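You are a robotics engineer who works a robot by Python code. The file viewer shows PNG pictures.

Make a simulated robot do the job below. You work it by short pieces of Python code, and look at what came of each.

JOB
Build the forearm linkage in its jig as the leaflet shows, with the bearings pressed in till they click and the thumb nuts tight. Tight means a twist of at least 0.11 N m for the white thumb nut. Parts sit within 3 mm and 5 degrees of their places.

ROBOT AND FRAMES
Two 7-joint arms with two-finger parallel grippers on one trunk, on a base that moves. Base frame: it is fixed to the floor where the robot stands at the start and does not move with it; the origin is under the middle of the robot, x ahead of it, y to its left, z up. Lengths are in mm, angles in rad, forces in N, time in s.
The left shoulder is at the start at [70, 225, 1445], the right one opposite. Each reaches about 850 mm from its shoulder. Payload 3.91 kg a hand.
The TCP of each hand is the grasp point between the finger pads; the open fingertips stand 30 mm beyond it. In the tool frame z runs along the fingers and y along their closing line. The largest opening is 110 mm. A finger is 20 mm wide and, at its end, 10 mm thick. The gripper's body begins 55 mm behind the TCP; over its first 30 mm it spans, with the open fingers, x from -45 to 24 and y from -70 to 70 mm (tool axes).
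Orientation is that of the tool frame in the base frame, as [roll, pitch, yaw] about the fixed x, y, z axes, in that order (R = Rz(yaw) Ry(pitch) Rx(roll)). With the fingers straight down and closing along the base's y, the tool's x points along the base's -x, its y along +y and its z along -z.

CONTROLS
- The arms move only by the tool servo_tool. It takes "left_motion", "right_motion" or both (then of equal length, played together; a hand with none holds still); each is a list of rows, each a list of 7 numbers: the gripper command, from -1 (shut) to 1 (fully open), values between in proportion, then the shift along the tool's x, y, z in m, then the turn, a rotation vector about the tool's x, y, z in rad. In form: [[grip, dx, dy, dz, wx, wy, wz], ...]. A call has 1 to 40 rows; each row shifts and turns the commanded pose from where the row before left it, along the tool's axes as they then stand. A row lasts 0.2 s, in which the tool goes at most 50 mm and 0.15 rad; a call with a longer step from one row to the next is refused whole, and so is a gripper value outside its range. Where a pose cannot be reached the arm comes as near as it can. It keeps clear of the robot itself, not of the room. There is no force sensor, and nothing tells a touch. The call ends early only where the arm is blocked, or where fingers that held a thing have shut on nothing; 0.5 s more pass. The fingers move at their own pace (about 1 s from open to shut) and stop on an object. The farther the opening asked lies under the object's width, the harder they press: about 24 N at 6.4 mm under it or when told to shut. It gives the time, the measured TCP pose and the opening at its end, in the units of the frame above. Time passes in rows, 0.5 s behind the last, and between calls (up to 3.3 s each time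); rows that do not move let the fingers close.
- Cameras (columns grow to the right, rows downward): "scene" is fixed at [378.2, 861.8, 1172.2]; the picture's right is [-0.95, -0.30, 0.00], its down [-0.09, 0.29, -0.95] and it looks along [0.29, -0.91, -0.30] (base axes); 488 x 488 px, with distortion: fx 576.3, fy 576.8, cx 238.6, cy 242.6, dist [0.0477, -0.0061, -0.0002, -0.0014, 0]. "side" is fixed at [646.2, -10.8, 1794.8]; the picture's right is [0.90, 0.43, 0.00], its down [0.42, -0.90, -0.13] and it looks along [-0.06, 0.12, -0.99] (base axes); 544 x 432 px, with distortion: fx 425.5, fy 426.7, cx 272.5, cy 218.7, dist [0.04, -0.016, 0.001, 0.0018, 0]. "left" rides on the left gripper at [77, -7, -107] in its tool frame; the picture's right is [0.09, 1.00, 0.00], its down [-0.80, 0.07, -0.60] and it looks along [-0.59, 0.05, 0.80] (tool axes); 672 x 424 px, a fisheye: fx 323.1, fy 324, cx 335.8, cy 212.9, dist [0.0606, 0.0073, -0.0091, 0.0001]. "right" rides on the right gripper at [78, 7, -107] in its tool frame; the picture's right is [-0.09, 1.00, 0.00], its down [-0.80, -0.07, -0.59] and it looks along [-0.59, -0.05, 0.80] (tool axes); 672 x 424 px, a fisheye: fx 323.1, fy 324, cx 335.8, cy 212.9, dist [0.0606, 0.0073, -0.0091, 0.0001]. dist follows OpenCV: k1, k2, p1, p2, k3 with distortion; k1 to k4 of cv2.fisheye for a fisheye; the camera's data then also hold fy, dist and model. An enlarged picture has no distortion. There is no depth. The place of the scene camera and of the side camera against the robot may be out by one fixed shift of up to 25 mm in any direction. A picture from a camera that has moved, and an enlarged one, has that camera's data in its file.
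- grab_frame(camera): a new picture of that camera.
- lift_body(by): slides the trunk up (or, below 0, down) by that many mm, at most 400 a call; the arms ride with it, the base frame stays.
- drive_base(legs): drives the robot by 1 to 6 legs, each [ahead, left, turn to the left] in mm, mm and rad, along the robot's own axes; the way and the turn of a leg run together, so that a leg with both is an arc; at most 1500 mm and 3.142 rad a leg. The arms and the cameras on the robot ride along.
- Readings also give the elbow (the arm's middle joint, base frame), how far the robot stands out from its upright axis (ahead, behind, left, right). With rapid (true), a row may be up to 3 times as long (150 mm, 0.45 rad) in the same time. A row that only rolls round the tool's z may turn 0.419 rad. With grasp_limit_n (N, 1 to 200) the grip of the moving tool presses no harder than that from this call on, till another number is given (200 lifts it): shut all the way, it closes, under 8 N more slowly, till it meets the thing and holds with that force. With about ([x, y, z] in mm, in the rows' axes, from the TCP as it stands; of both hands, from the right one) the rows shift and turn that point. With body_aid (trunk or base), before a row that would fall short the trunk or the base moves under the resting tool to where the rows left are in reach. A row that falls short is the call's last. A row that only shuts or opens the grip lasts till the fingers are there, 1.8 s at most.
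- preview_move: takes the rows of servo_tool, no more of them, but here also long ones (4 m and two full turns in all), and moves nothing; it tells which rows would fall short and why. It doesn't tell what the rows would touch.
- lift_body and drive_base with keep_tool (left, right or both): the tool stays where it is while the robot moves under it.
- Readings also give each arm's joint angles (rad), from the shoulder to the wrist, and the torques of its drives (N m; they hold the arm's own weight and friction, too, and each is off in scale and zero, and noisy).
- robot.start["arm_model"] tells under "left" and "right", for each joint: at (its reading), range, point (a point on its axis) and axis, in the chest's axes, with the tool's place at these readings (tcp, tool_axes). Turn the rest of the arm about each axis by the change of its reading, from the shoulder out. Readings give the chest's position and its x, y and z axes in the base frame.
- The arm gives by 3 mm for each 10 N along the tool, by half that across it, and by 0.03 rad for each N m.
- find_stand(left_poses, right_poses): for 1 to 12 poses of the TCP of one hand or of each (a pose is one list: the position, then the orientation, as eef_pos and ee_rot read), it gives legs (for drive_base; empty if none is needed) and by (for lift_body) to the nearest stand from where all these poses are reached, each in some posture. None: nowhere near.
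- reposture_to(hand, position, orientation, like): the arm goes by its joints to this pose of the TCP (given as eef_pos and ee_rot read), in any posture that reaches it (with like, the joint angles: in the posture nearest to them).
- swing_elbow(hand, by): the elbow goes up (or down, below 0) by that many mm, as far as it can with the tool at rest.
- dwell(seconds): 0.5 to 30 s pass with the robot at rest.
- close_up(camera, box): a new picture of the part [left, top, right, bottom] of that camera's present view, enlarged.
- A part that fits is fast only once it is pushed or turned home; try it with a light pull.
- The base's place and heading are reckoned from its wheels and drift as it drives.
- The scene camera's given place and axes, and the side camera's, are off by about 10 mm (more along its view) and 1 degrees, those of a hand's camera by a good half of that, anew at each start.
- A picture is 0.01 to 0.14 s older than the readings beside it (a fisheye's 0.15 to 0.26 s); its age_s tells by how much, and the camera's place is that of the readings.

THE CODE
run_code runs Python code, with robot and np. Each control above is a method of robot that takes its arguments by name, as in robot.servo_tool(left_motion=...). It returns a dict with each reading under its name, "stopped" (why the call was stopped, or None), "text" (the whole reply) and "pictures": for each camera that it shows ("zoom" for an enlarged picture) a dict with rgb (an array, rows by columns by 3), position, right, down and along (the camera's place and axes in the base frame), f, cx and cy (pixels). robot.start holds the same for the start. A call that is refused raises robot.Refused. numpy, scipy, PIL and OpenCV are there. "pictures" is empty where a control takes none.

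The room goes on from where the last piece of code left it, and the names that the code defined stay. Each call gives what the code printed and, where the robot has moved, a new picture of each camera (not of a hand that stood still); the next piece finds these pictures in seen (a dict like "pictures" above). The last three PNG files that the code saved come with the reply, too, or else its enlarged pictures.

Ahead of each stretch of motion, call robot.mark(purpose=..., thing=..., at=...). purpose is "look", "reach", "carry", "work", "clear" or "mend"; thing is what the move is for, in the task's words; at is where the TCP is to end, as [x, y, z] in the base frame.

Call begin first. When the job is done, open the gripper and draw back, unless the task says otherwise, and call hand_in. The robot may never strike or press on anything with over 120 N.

Request:
begin()

```text
The code runs in /workdir/runs/start0.
t: 0.0
left_eef_pos: [532.4, 203.7, 1020.6]
left_ee_rot: [-3.141, -0.003, -3.14]
left_finger_gap: 109.9
left_joint angles: [0.316, -0.082, 0.147, 1.443, -0.625, -1.784, 0.499]
left_joint torques: [13.93, -1.22, -1.19, 9.74, -0.06, 0.01, 0.02]
left_elbow: [180.2, 203.9, 1167.1]
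right_eef_pos: [470.6, -199.7, 1141.4]
right_ee_rot: [-3.141, -0.002, 3.14]
right_finger_gap: 110.3
right_joint angles: [1.754, 0.764, -1.937, 1.806, -1.307, 0.072, 2.599]
right_joint torques: [16.26, -0.66, 8.34, -0.6, 0.08, 0.12, -0.18]
right_elbow: [297.5, -421.2, 1478.5]
trunk travel left (down, up): [-940.0, 0.0]
robot x, y, heading: [-0.3, 2.0, -0.0]
stands out: [583.0, 265.0, 291.0, 495.0]
chest position: [6.5, 0.0, 1444.8]
chest axes: [[1.0, 0.0, -0.0042], [0.0, 1.0, 0.0006], [0.0042, -0.0006, 1.0]]
at 0 s; pictures: scene, right, left, side
```

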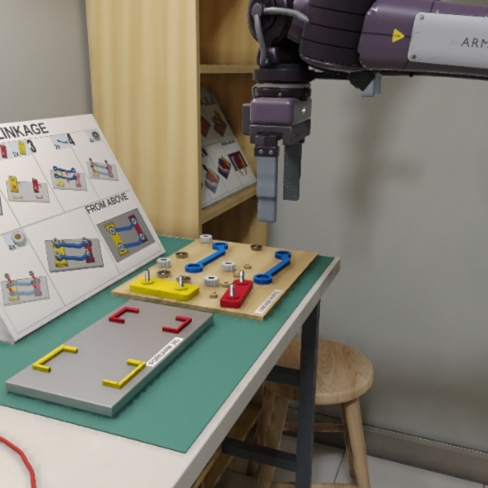

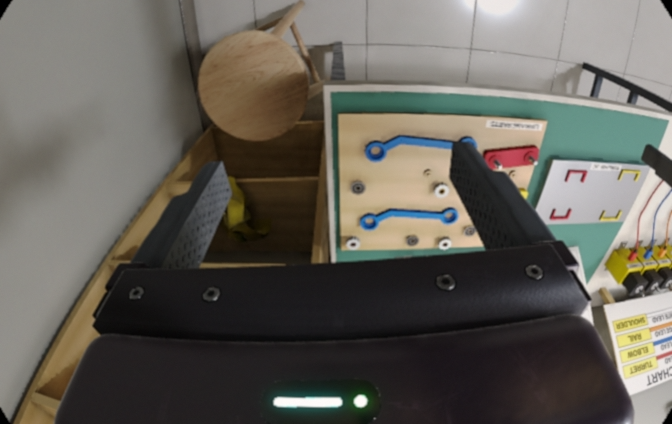

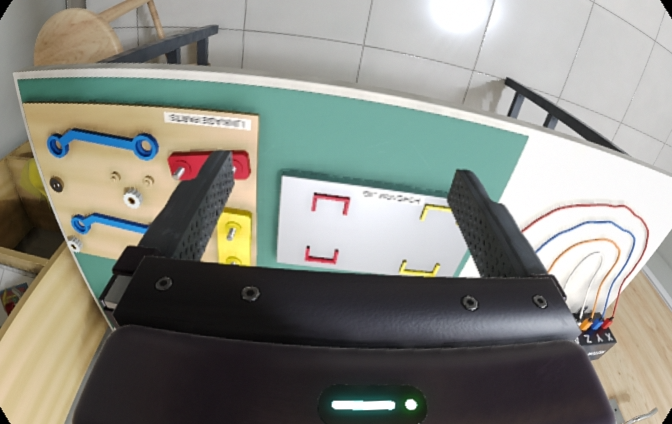

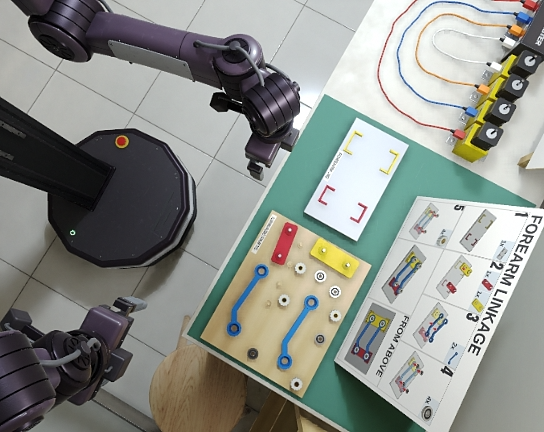

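```python
from PIL import Image
import cv2
print(robot.start.keys())
print(robot.start['arm_model'])
for k,v in robot.start['pictures'].items():
    print(k,{a:b for a,b in v.items() if a!='rgb'})
r=robot.close_up(camera='side',box=[330,190,544,432])
print(r['text'])
z=r['pictures']['zoom']; print(z['rgb'].shape,{a:b for a,b in z.items() if a!='rgb'})
Image.fromarray(np.rot90(z['rgb'],1)).save('leaf.png')
r=robot.close_up(camera='side',box=[190,200,380,410])
Image.fromarray(r['pictures']['zoom']['rgb']).save('parts.png')
r=robot.close_up(camera='scene',box=[0,110,170,345])
Image.fromarray(r['pictures']['zoom']['rgb']).save('leaf2.png')
```

```text
dict_keys(['stopped', 'text', 't', 'left_eef_pos', 'left_ee_rot', 'left_finger_gap', 'left_joint angles', 'left_joint torques', 'left_elbow', 'right_eef_pos', 'right_ee_rot', 'right_finger_gap', 'right_joint angles', 'right_joint torques', 'right_elbow', 'trunk travel left (down, up)', 'robot x, y, heading', 'stands out', 'chest position', 'chest axes', 'pictures', 'arm_model'])
{'left': {'at': [0.31608, -0.0829, 0.14713, 1.44426, -0.62518, -1.78303, 0.49916], 'range': [[-1.15192, 2.96706], [-0.40143, 2.56563], [-2.56563, 2.56563], [0.03491, 2.51327], [-1.46608, 1.46608], [-2.00713, 2.00713], [-3.00197, 3.00197]], 'point': [[63.9, 155.8, 0.4], [63.9, 225.8, 0.3], [92.2, 218.3, -84.8], [176.9, 203.7, -277.4], [458.5, 240.1, -246.2], [522.8, 205.0, -229.9], [523.2, 205.0, -284.9]], 'axis': [[0.0, -1.0, 0.0006], [0.9492, 0.0002, 0.3148], [-0.3137, 0.0833, 0.9459], [0.1134, -0.9857, 0.1245], [-0.1922, 0.1011, 0.9761], [-0.4785, -0.8781, -0.0032], [-0.0075, 0.0004, 1.0]], 'slides': [False, False, False, False, False, False, False], 'tcp': [524.2, 204.9, -419.9], 'tool_axes': [[-1.0, -0.0002, -0.0075], [-0.0002, 1.0, -0.0004], [0.0075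, -0.0004, -1.0]]}, 'right': {'at': [1.7544, 0.76393, -1.93679, 1.80554, -1.30743, 0.07138, 2.59914], 'range': [[-1.15192, 2.96706], [-0.40143, 2.56563], [-2.56563, 2.56563], [0.03491, 2.51327], [-1.46608, 1.46608], [-2.00713, 2.00713], [-3.00197, 3.00197]], 'point': [[63.9, -154.2, 0.6], [63.9, -224.2, 0.6], [127.8, -286.4, 12.8], [290.8, -418.2, 36.5], [455.2, -195.8, -35.0], [460.3, -198.6, -109.8], [460.7, -198.6, -164.8]], 'axis': [[0.0, -1.0, 0.0006], [0.1867, -0.0005, -0.9824], [0.7095, -0.6916, 0.1352], [0.0689, 0.259, 0.9634], [0.8532, -0.5158, 0.0776], [0.5172, 0.8559, 0.0031], [0.0071, -0.0007, -1.0]], 'slides': [False, False, False, False, False, False, False], 'tcp': [461.7, -198.7, -299.8], 'tool_axes': [[-1.0, 0.0012, -0.0071], [0.0012, 1.0, -0.0006], [0.0071, -0.0007, -1.0]]}}
scene {'position': array([ 378.2,  861.8, 1172.2]), 'right': array([-0.9529, -0.3034,  0.    ]), 'down': array([-0.0911,  0.2863, -0.9538]), 'along': array([ 0.2894, -0.9089, -0.3004]), 'f': 576.3, 'cx': 238.6, 'cy': 242.6, 'fy': 576.8, 'dist': array([ 0.0477, -0.0061, -0.0002, -0.0014,  0.    ]), 'model': 'radial', 'age_s': 0.041}
right {'position': array([ 395.3, -192.5, 1248.2]), 'right': array([8.96e-02, 9.96e-01, 7.00e-04]), 'down': array([ 0.8009, -0.0726,  0.5944]), 'along': array([ 0.5921, -0.0527, -0.8042]), 'f': 323.1, 'cx': 335.8, 'cy': 212.9, 'fy': 324.0, 'dist': array([ 0.0606,  0.0073, -0.0091,  0.0001]), 'model': 'fisheye', 'age_s': 0.188}
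left {'position': array([ 454.2,  195.7, 1128.5]), 'right': array([-8.830e-02,  9.961e-01,  4.000e-04]), 'down': array([0.8017, 0.0709, 0.5935]), 'along': array([ 0.5912,  0.0527, -0.8048]), 'f': 323.1, 'cx': 335.8, 'cy': 212.9, 'fy': 324.0, 'dist': array([ 0.0606,  0.0073, -0.0091,  0.0001]), 'model': 'fisheye', 'age_s': 0.244}
side {'position': array([ 646.2,  -10.8, 1794.8]), 'right': array([0.9049, 0.4256, 0.    ]), 'down': array([ 0.4218, -0.8967, -0.134 ]), 'along': array([-0.057 ,  0.1213, -0.991 ]), 'f': 425.5, 'cx': 272.5, 'cy': 218.7, 'fy': 426.7, 'dist': array([ 0.04  , -0.016 ,  0.001 ,  0.0018,  0.    ]), 'model': 'radial', 'age_s': 0.021}
1.82 times; it has an f, cx and cy of its own
(435, 544, 3) {'position': array([ 646.2,  -10.8, 1794.8]), 'right': array([0.9049, 0.4256, 0.    ]), 'down': array([ 0.4218, -0.8967, -0.134 ]), 'along': array([-0.057 ,  0.1213, -0.991 ]), 'f': 775.0, 'cx': 47.7, 'cy': 52.0, 'age_s': 0.021}
at 0 s; pictures: leaf.png, parts.png, leaf2.png
```

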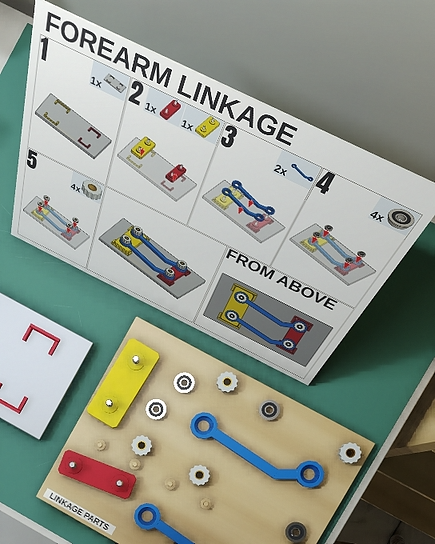

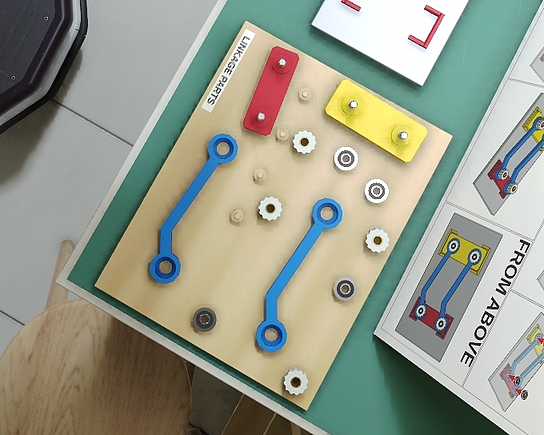

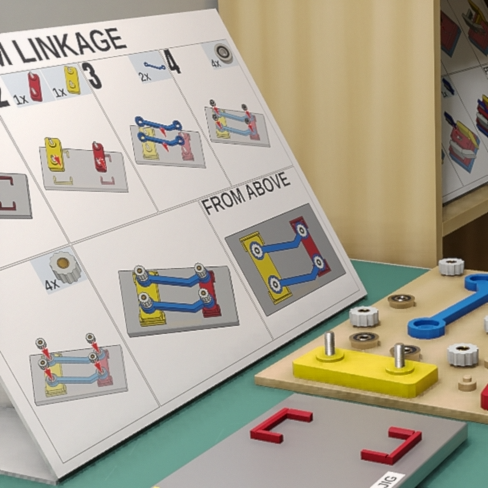

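```python
def zoom(cam,box,name=None,rot=0,scale=2):
    r=robot.close_up(camera=cam,box=[int(b) for b in box]); z=r['pictures']['zoom']
    if name:
        im=Image.fromarray(np.rot90(z['rgb'],rot)); im=im.resize((int(im.width*scale),int(im.height*scale)),Image.LANCZOS); im.save(name)
    return z
zoom('side',[340,295,420,385],'a.png',1)
zoom('side',[365,235,445,315],'b.png',1)
zoom('side',[420,245,500,325],'c.png',1)
```

```text
at 0 s; pictures: a.png, b.png, c.png
```

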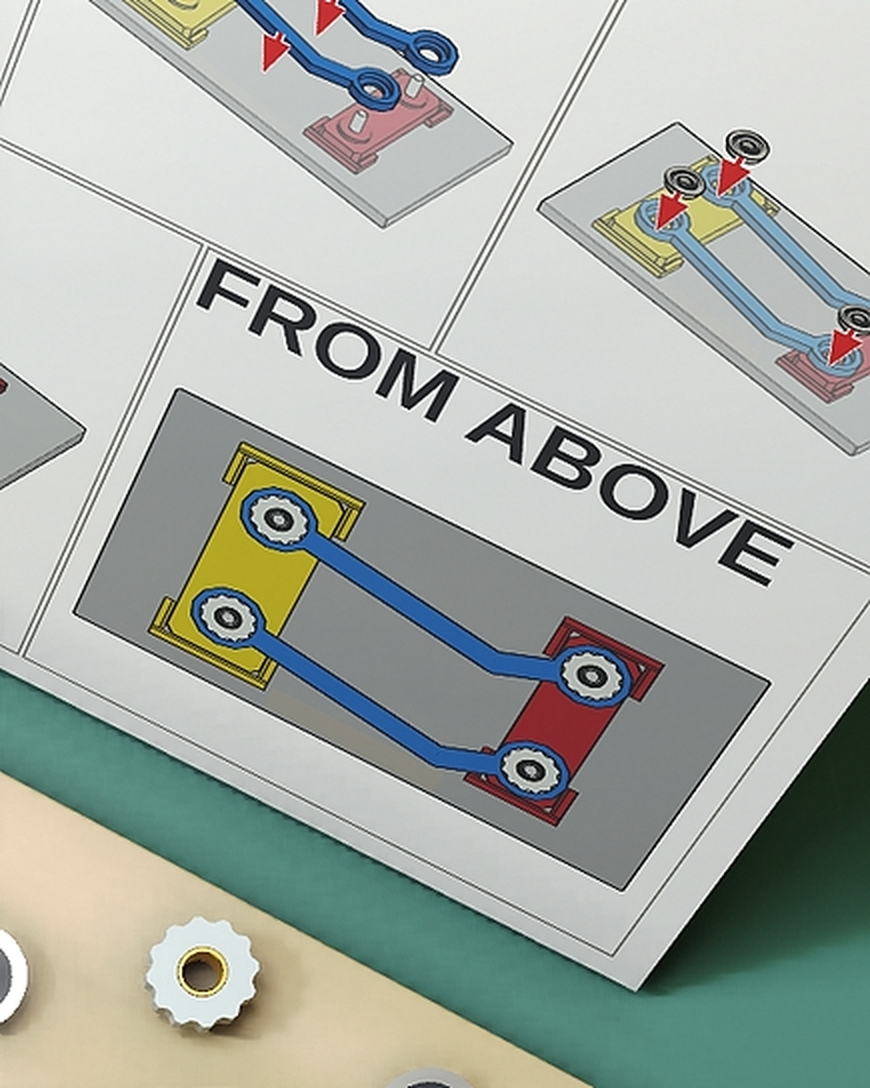

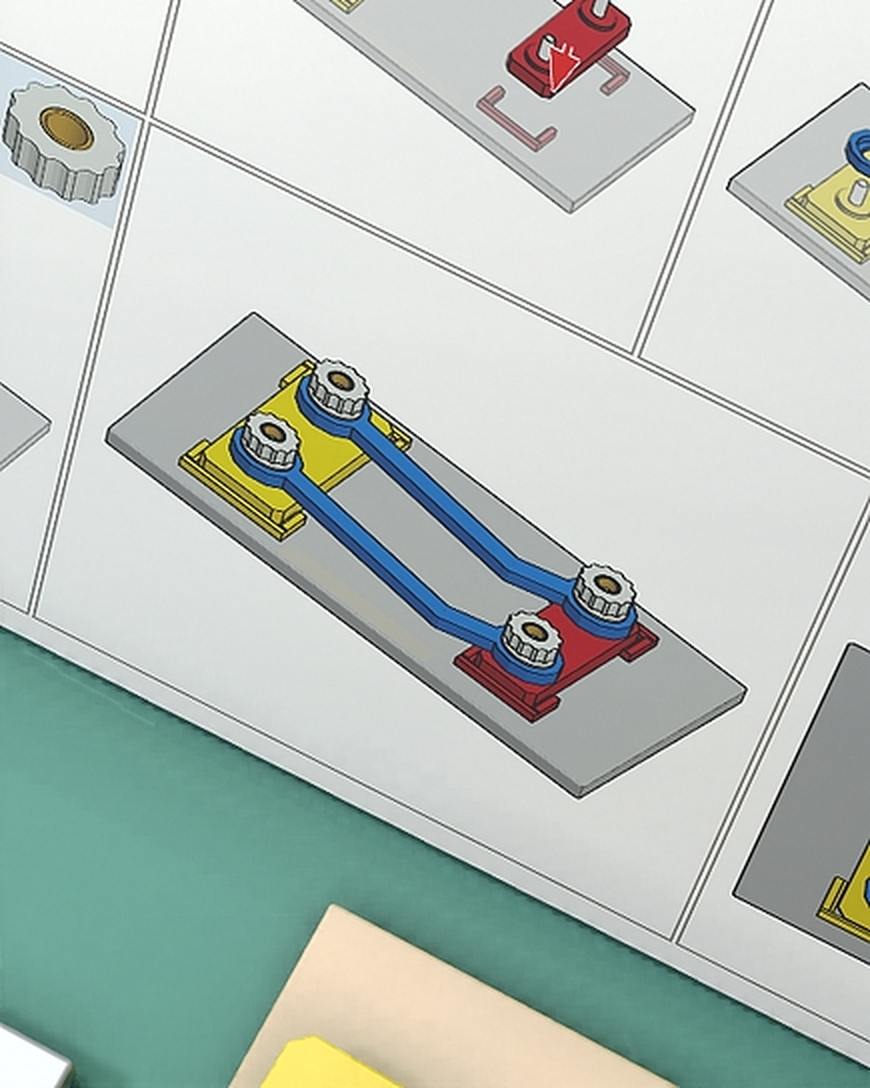

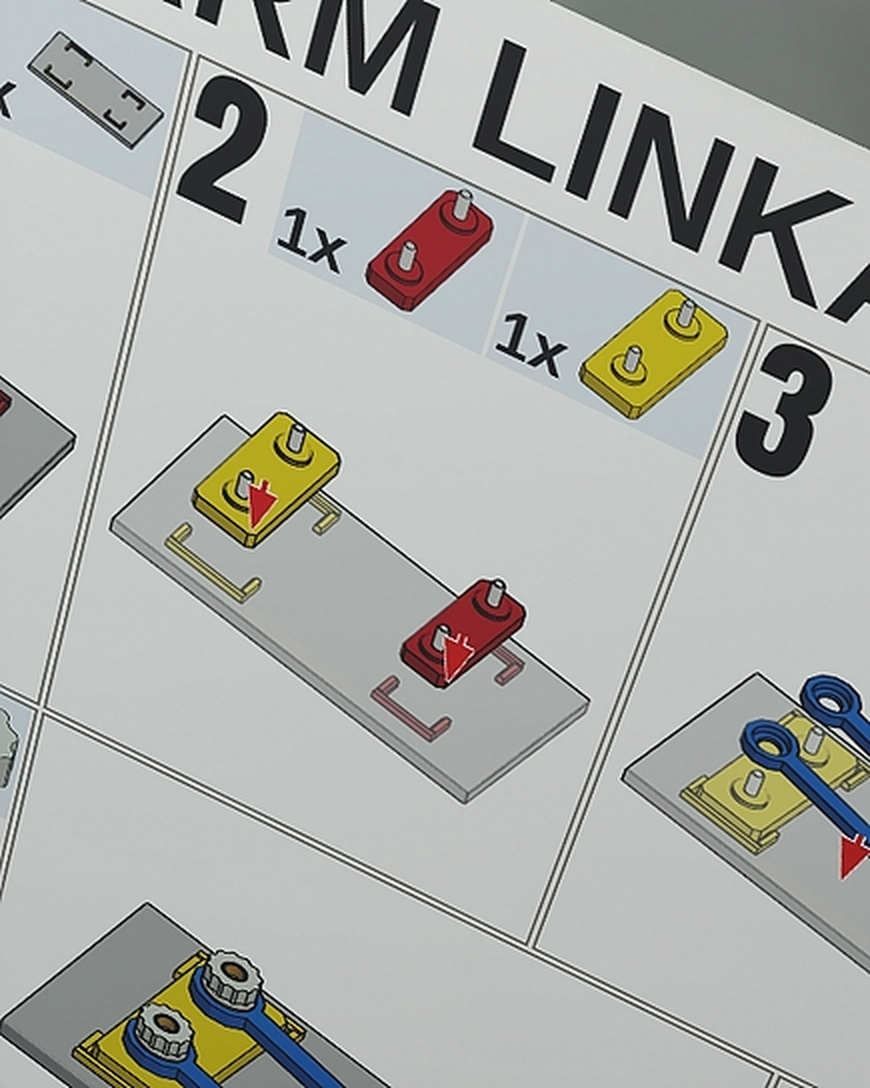

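```python
zoom('side',[400,290,485,370],'a.png',1)
zoom('side',[370,345,450,425],'b.png',1)
zoom('side',[395,190,475,265],'c.png',1)
```

```text
at 0 s; pictures: a.png, b.png, c.png
```

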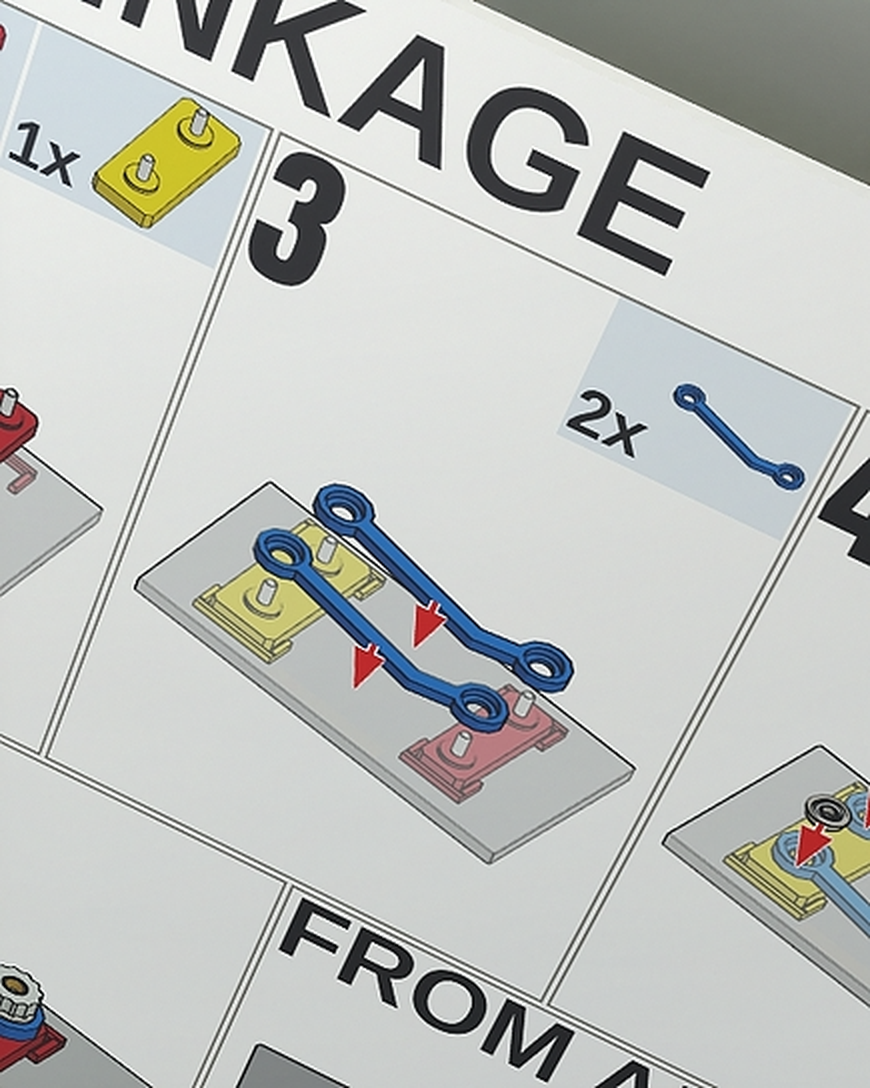

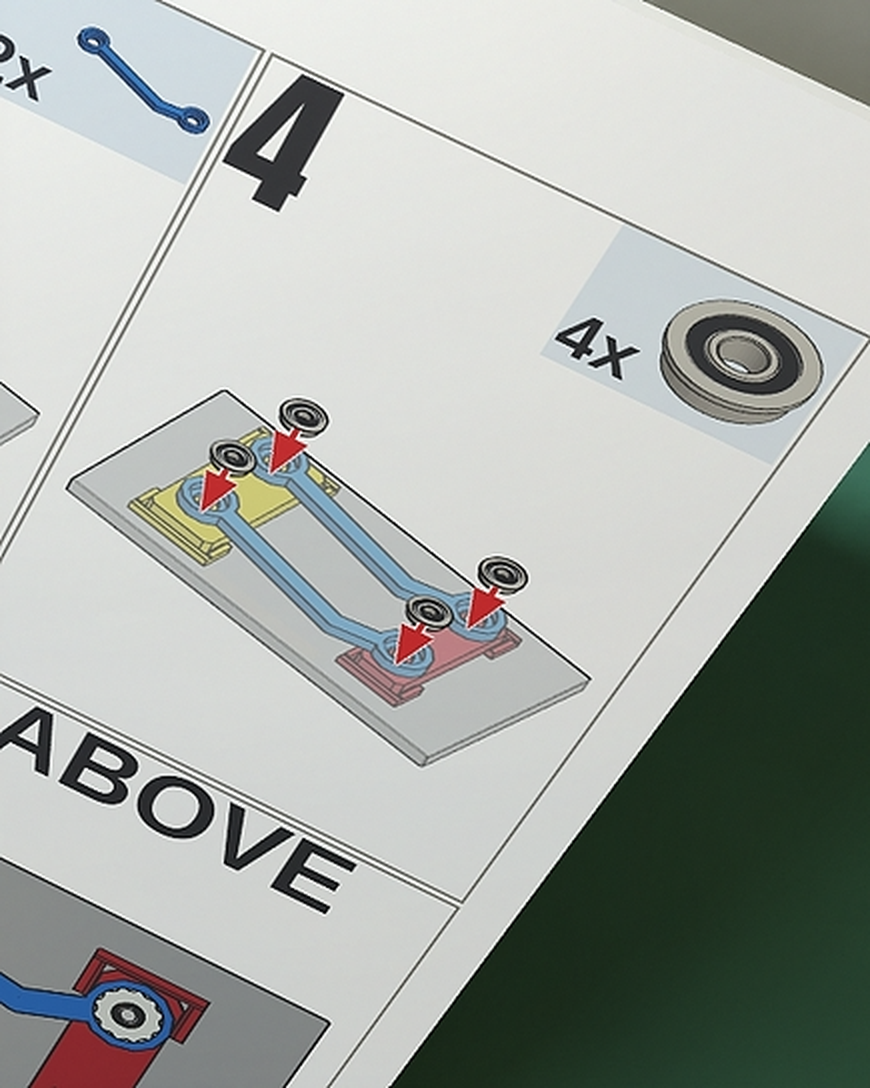

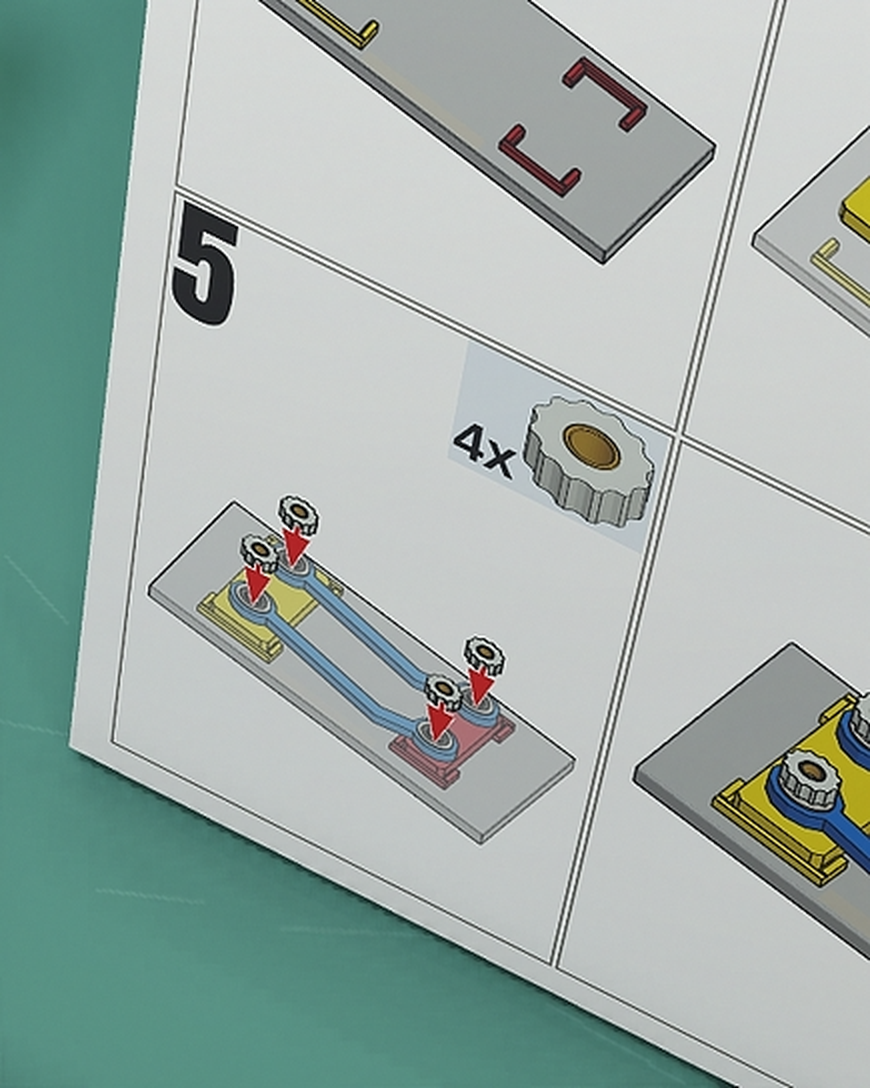

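```python
zoom('scene',[115,240,205,320],'a.png',0)
zoom('scene',[180,235,270,320],'b.png',0)
zoom('scene',[215,220,305,305],'c.png',0)
```

```text
at 0 s; pictures: a.png, b.png, c.png
```

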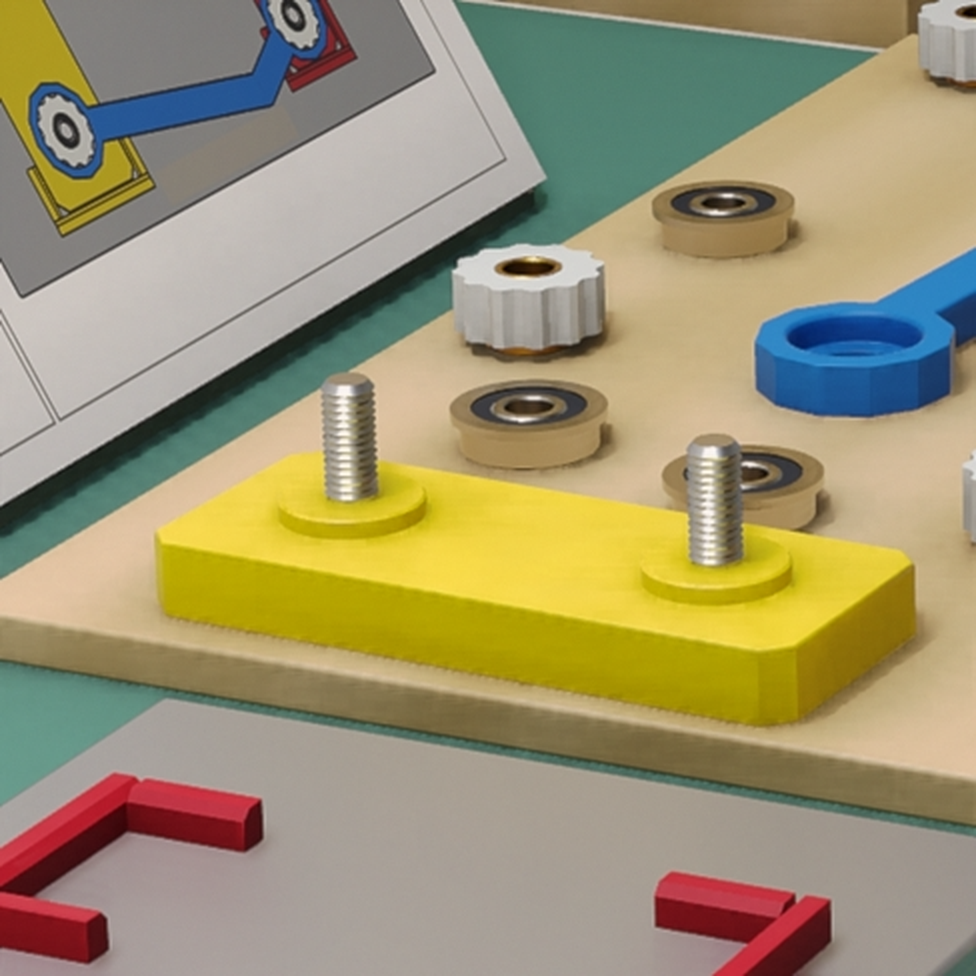

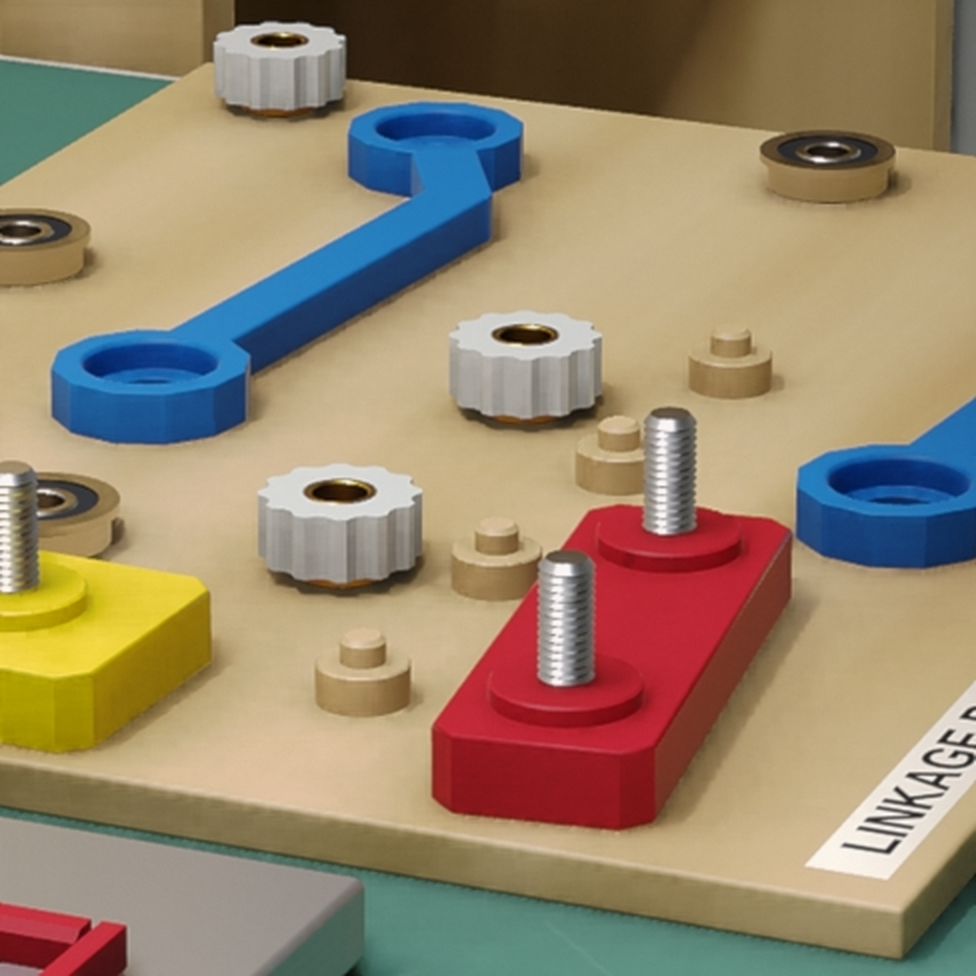

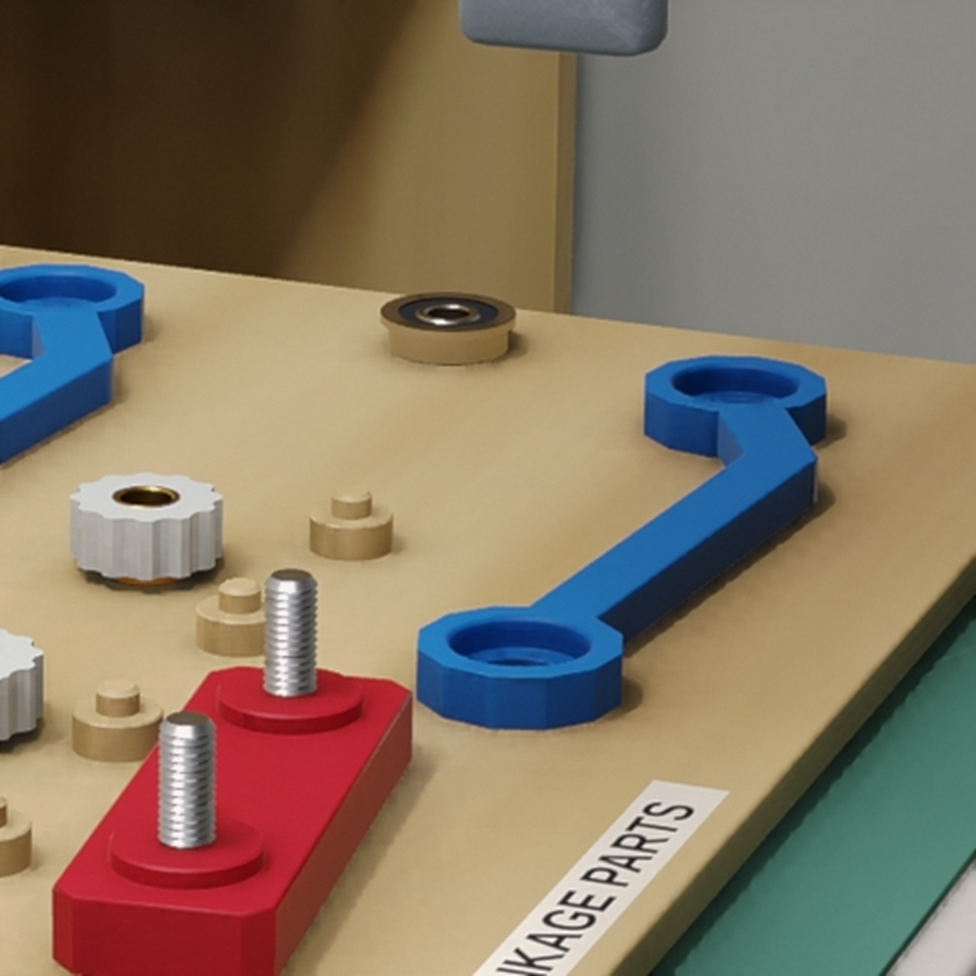

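```python
Z={}
Z['s1']=zoom('side',[260,205,370,293],'a.png',0)
Z['s2']=zoom('side',[295,165,395,245],'b.png',0)
Z['s3']=zoom('side',[320,110,420,190],'c.png',0)
for k in Z: print(k,Z[k]['f'],Z[k]['cx'],Z[k]['cy'],Z[k]['rgb'].shape,Z[k]['along'])
```

```text
s1 2110.3 61.9 68.1 (435, 544, 3) [-0.057   0.1213 -0.991 ]
s2 2322.8 -122.2 292.1 (435, 544, 3) [-0.057   0.1213 -0.991 ]
s3 2327.5 -258.2 591.1 (435, 544, 3) [-0.057   0.1213 -0.991 ]
at 0 s; pictures: a.png, b.png, c.png
```

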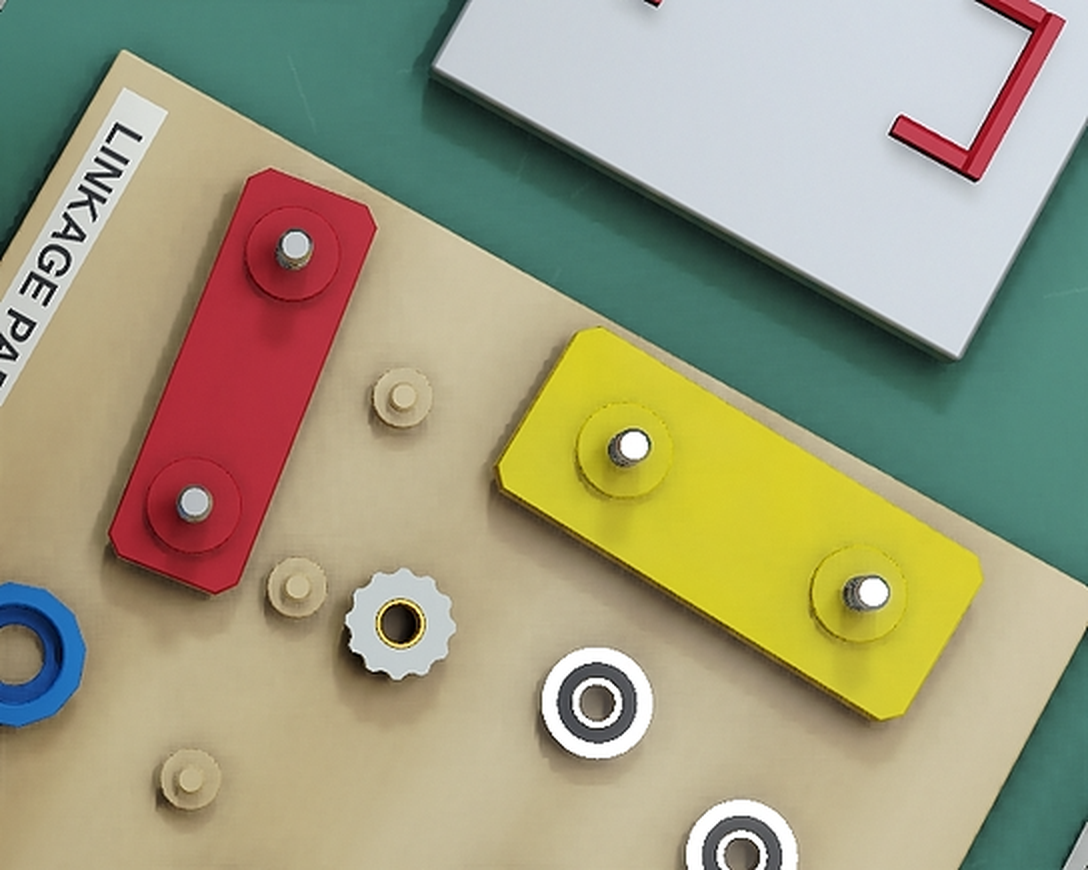

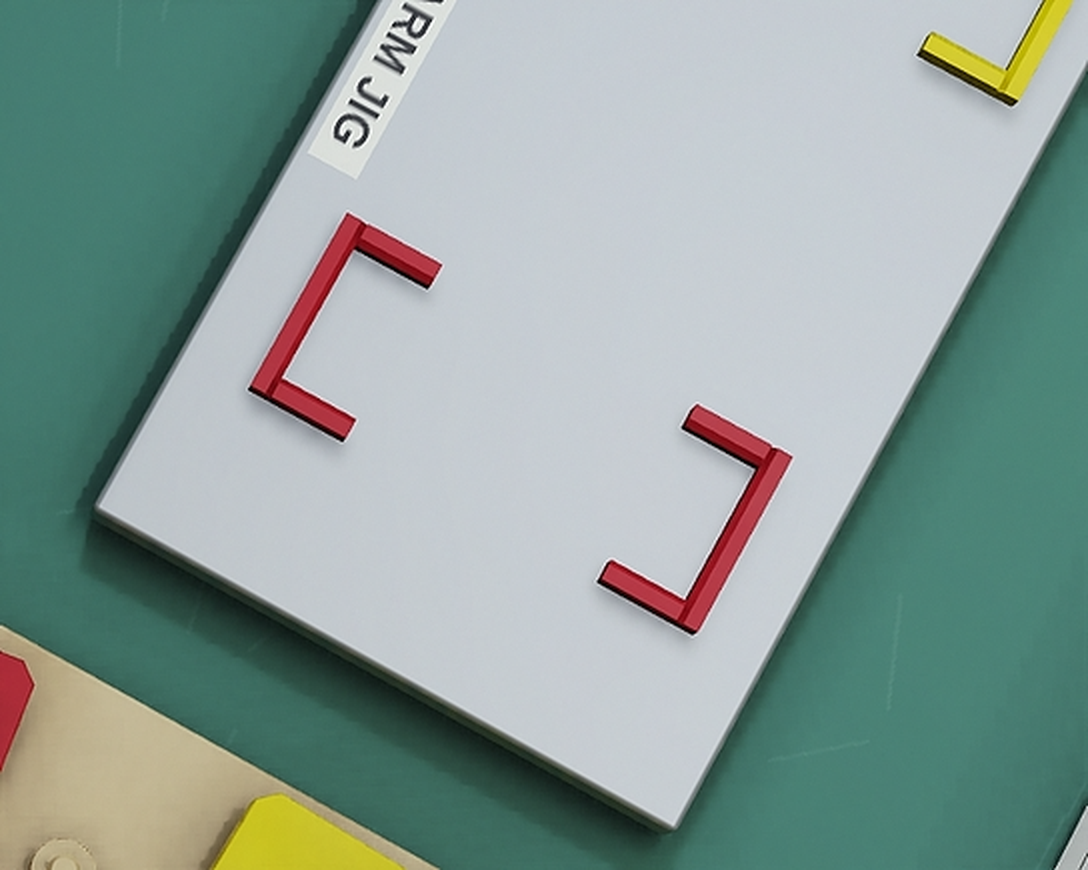

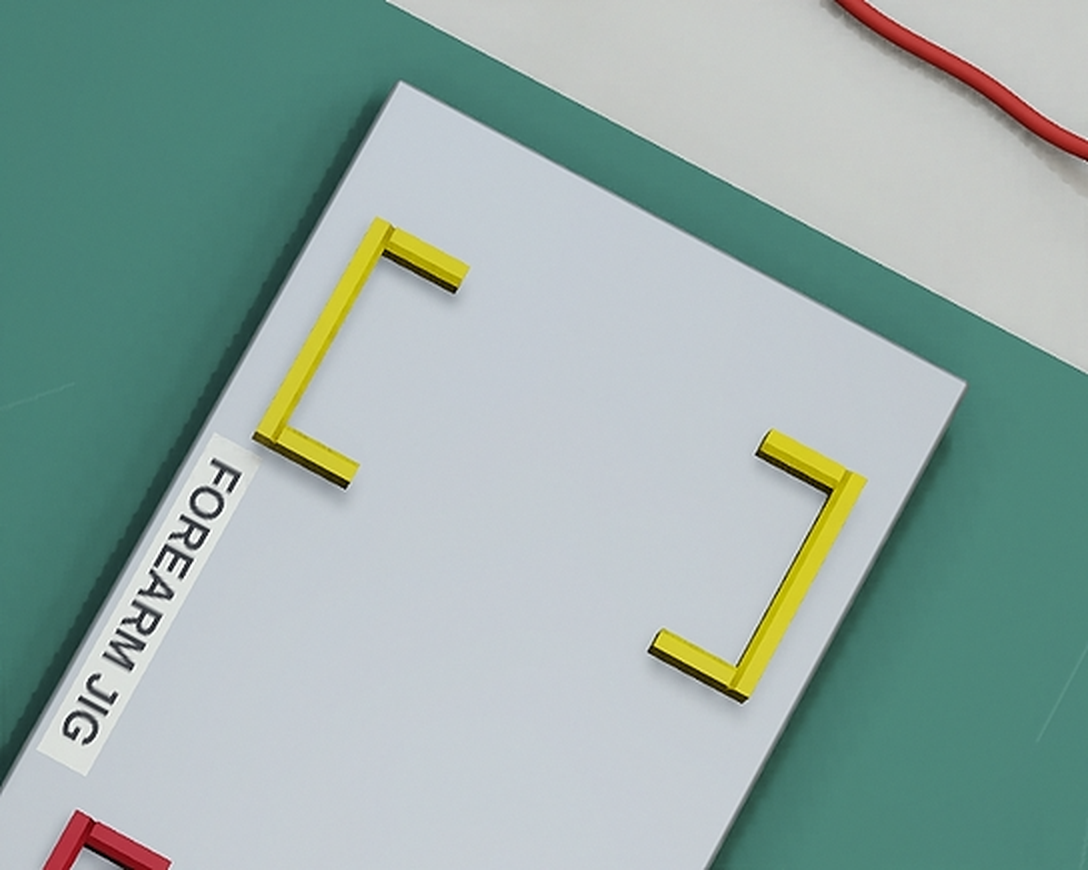

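```python
Z['s4']=zoom('side',[192,255,312,351],'a.png',0)
Z['s5']=zoom('side',[255,280,375,376],'b.png',0)
Z['s6']=zoom('side',[230,320,340,408],'c.png',0)
for k in Z: print(k,Z[k]['f'],Z[k]['cx'],Z[k]['cy'],Z[k]['rgb'].shape,Z[k]['along'])
```

```text
s1 2110.3 61.9 68.1 (435, 544, 3) [-0.057   0.1213 -0.991 ]
s2 2322.8 -122.2 292.1 (435, 544, 3) [-0.057   0.1213 -0.991 ]
s3 2327.5 -258.2 591.1 (435, 544, 3) [-0.057   0.1213 -0.991 ]
s4 1931.1 365.0 -162.5 (435, 544, 3) [-0.057   0.1213 -0.991 ]
s5 1937.6 79.4 -275.9 (435, 544, 3) [-0.057   0.1213 -0.991 ]
s6 2111.8 210.7 -496.5 (435, 544, 3) [-0.057   0.1213 -0.991 ]
at 0 s; pictures: a.png, b.png, c.png
```

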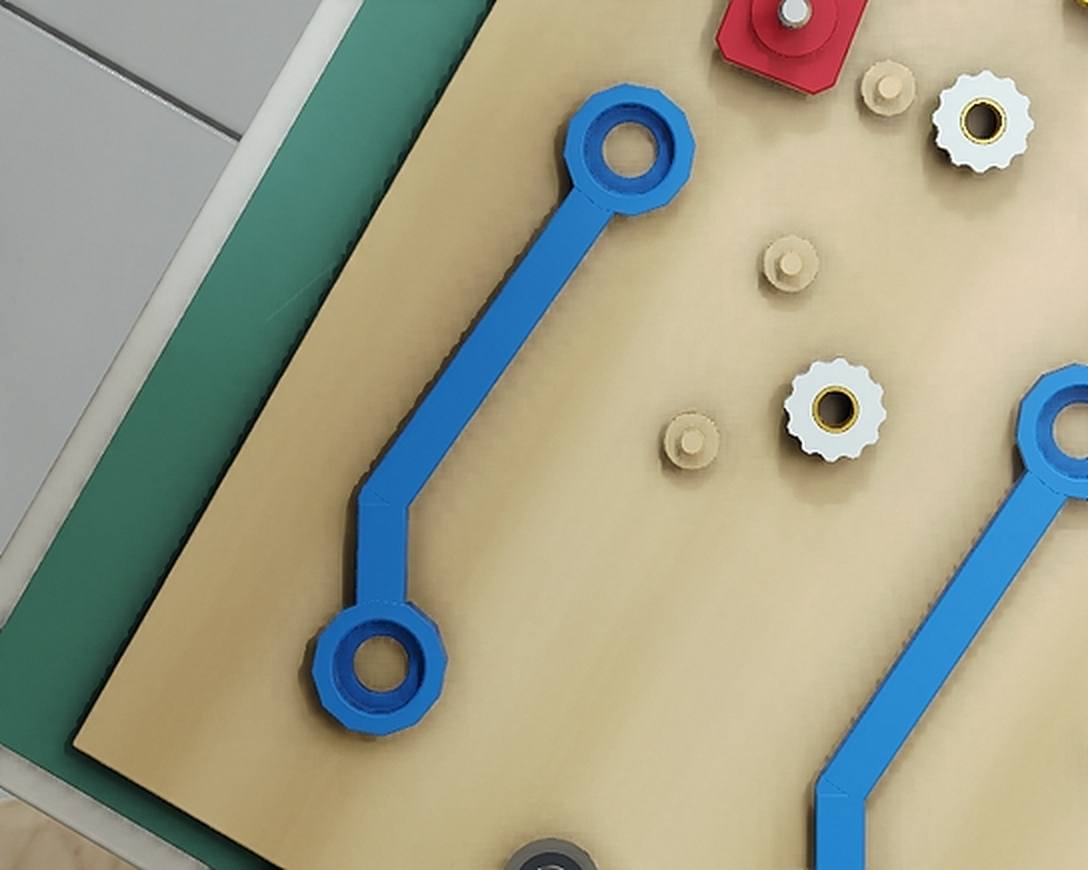

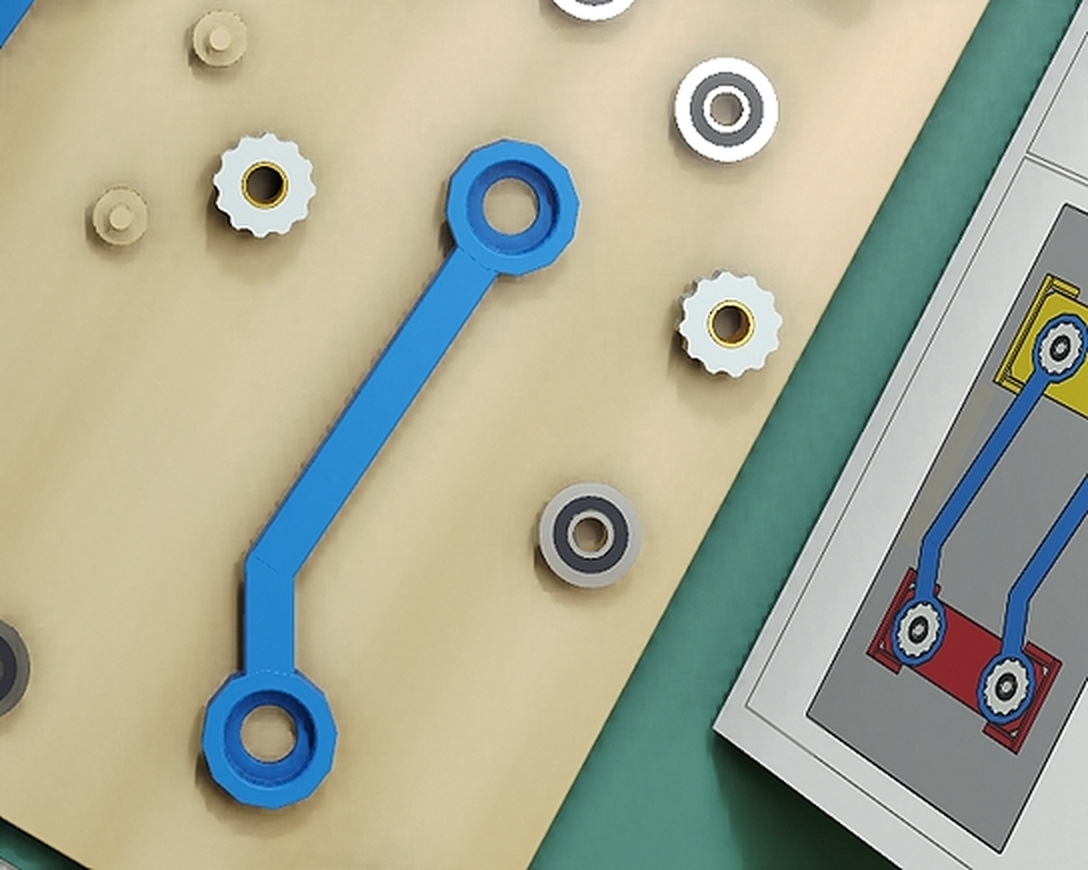

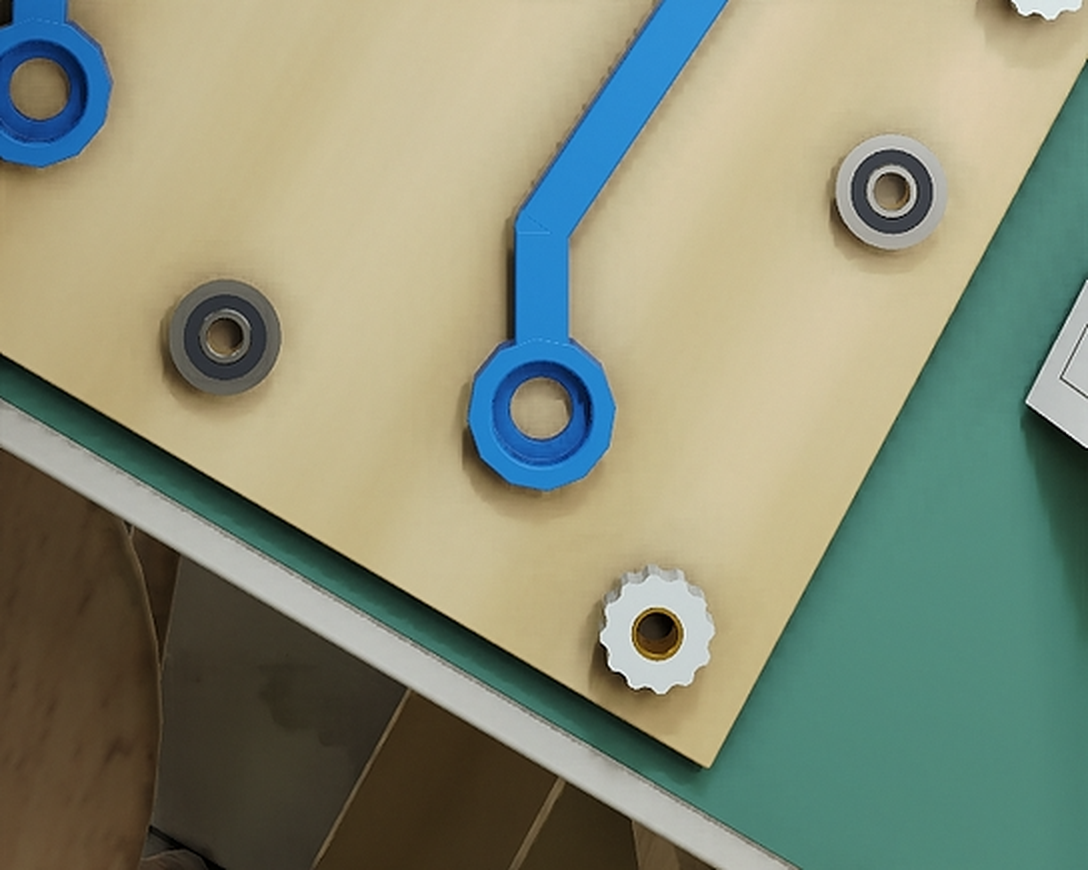

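```python
Z['l1']=zoom('left',[110,130,270,270],'a.png',0,1.5)
Z['l2']=zoom('left',[270,160,470,286],'b.png',0,1.5)
Z['r1']=zoom('right',[330,110,560,260],'c.png',0,1.5)
for k in ['l1','l2','r1']: print(k,{a:b for a,b in Z[k].items() if a!='rgb'},Z[k]['rgb'].shape)
```

```text
l1 {'position': array([ 454.2,  195.7, 1128.5]), 'right': array([-8.830e-02,  9.961e-01,  4.000e-04]), 'down': array([0.8017, 0.0709, 0.5935]), 'along': array([ 0.5912,  0.0527, -0.8048]), 'f': 1085.2, 'cx': 895.4, 'cy': 388.2, 'age_s': 0.244} (672, 672, 3)
l2 {'position': array([ 454.2,  195.7, 1128.5]), 'right': array([-8.830e-02,  9.961e-01,  4.000e-04]), 'down': array([0.8017, 0.0709, 0.5935]), 'along': array([ 0.5912,  0.0527, -0.8048]), 'f': 1031.7, 'cx': 215.5, 'cy': 300.8, 'age_s': 0.244} (672, 672, 3)
r1 {'position': array([ 395.3, -192.5, 1248.2]), 'right': array([8.96e-02, 9.96e-01, 7.00e-04]), 'down': array([ 0.8009, -0.0726,  0.5944]), 'along': array([ 0.5921, -0.0527, -0.8042]), 'f': 794.6, 'cx': 14.4, 'cy': 419.1, 'age_s': 0.188} (672, 672, 3)
at 0 s; pictures: a.png, b.png, c.png
```

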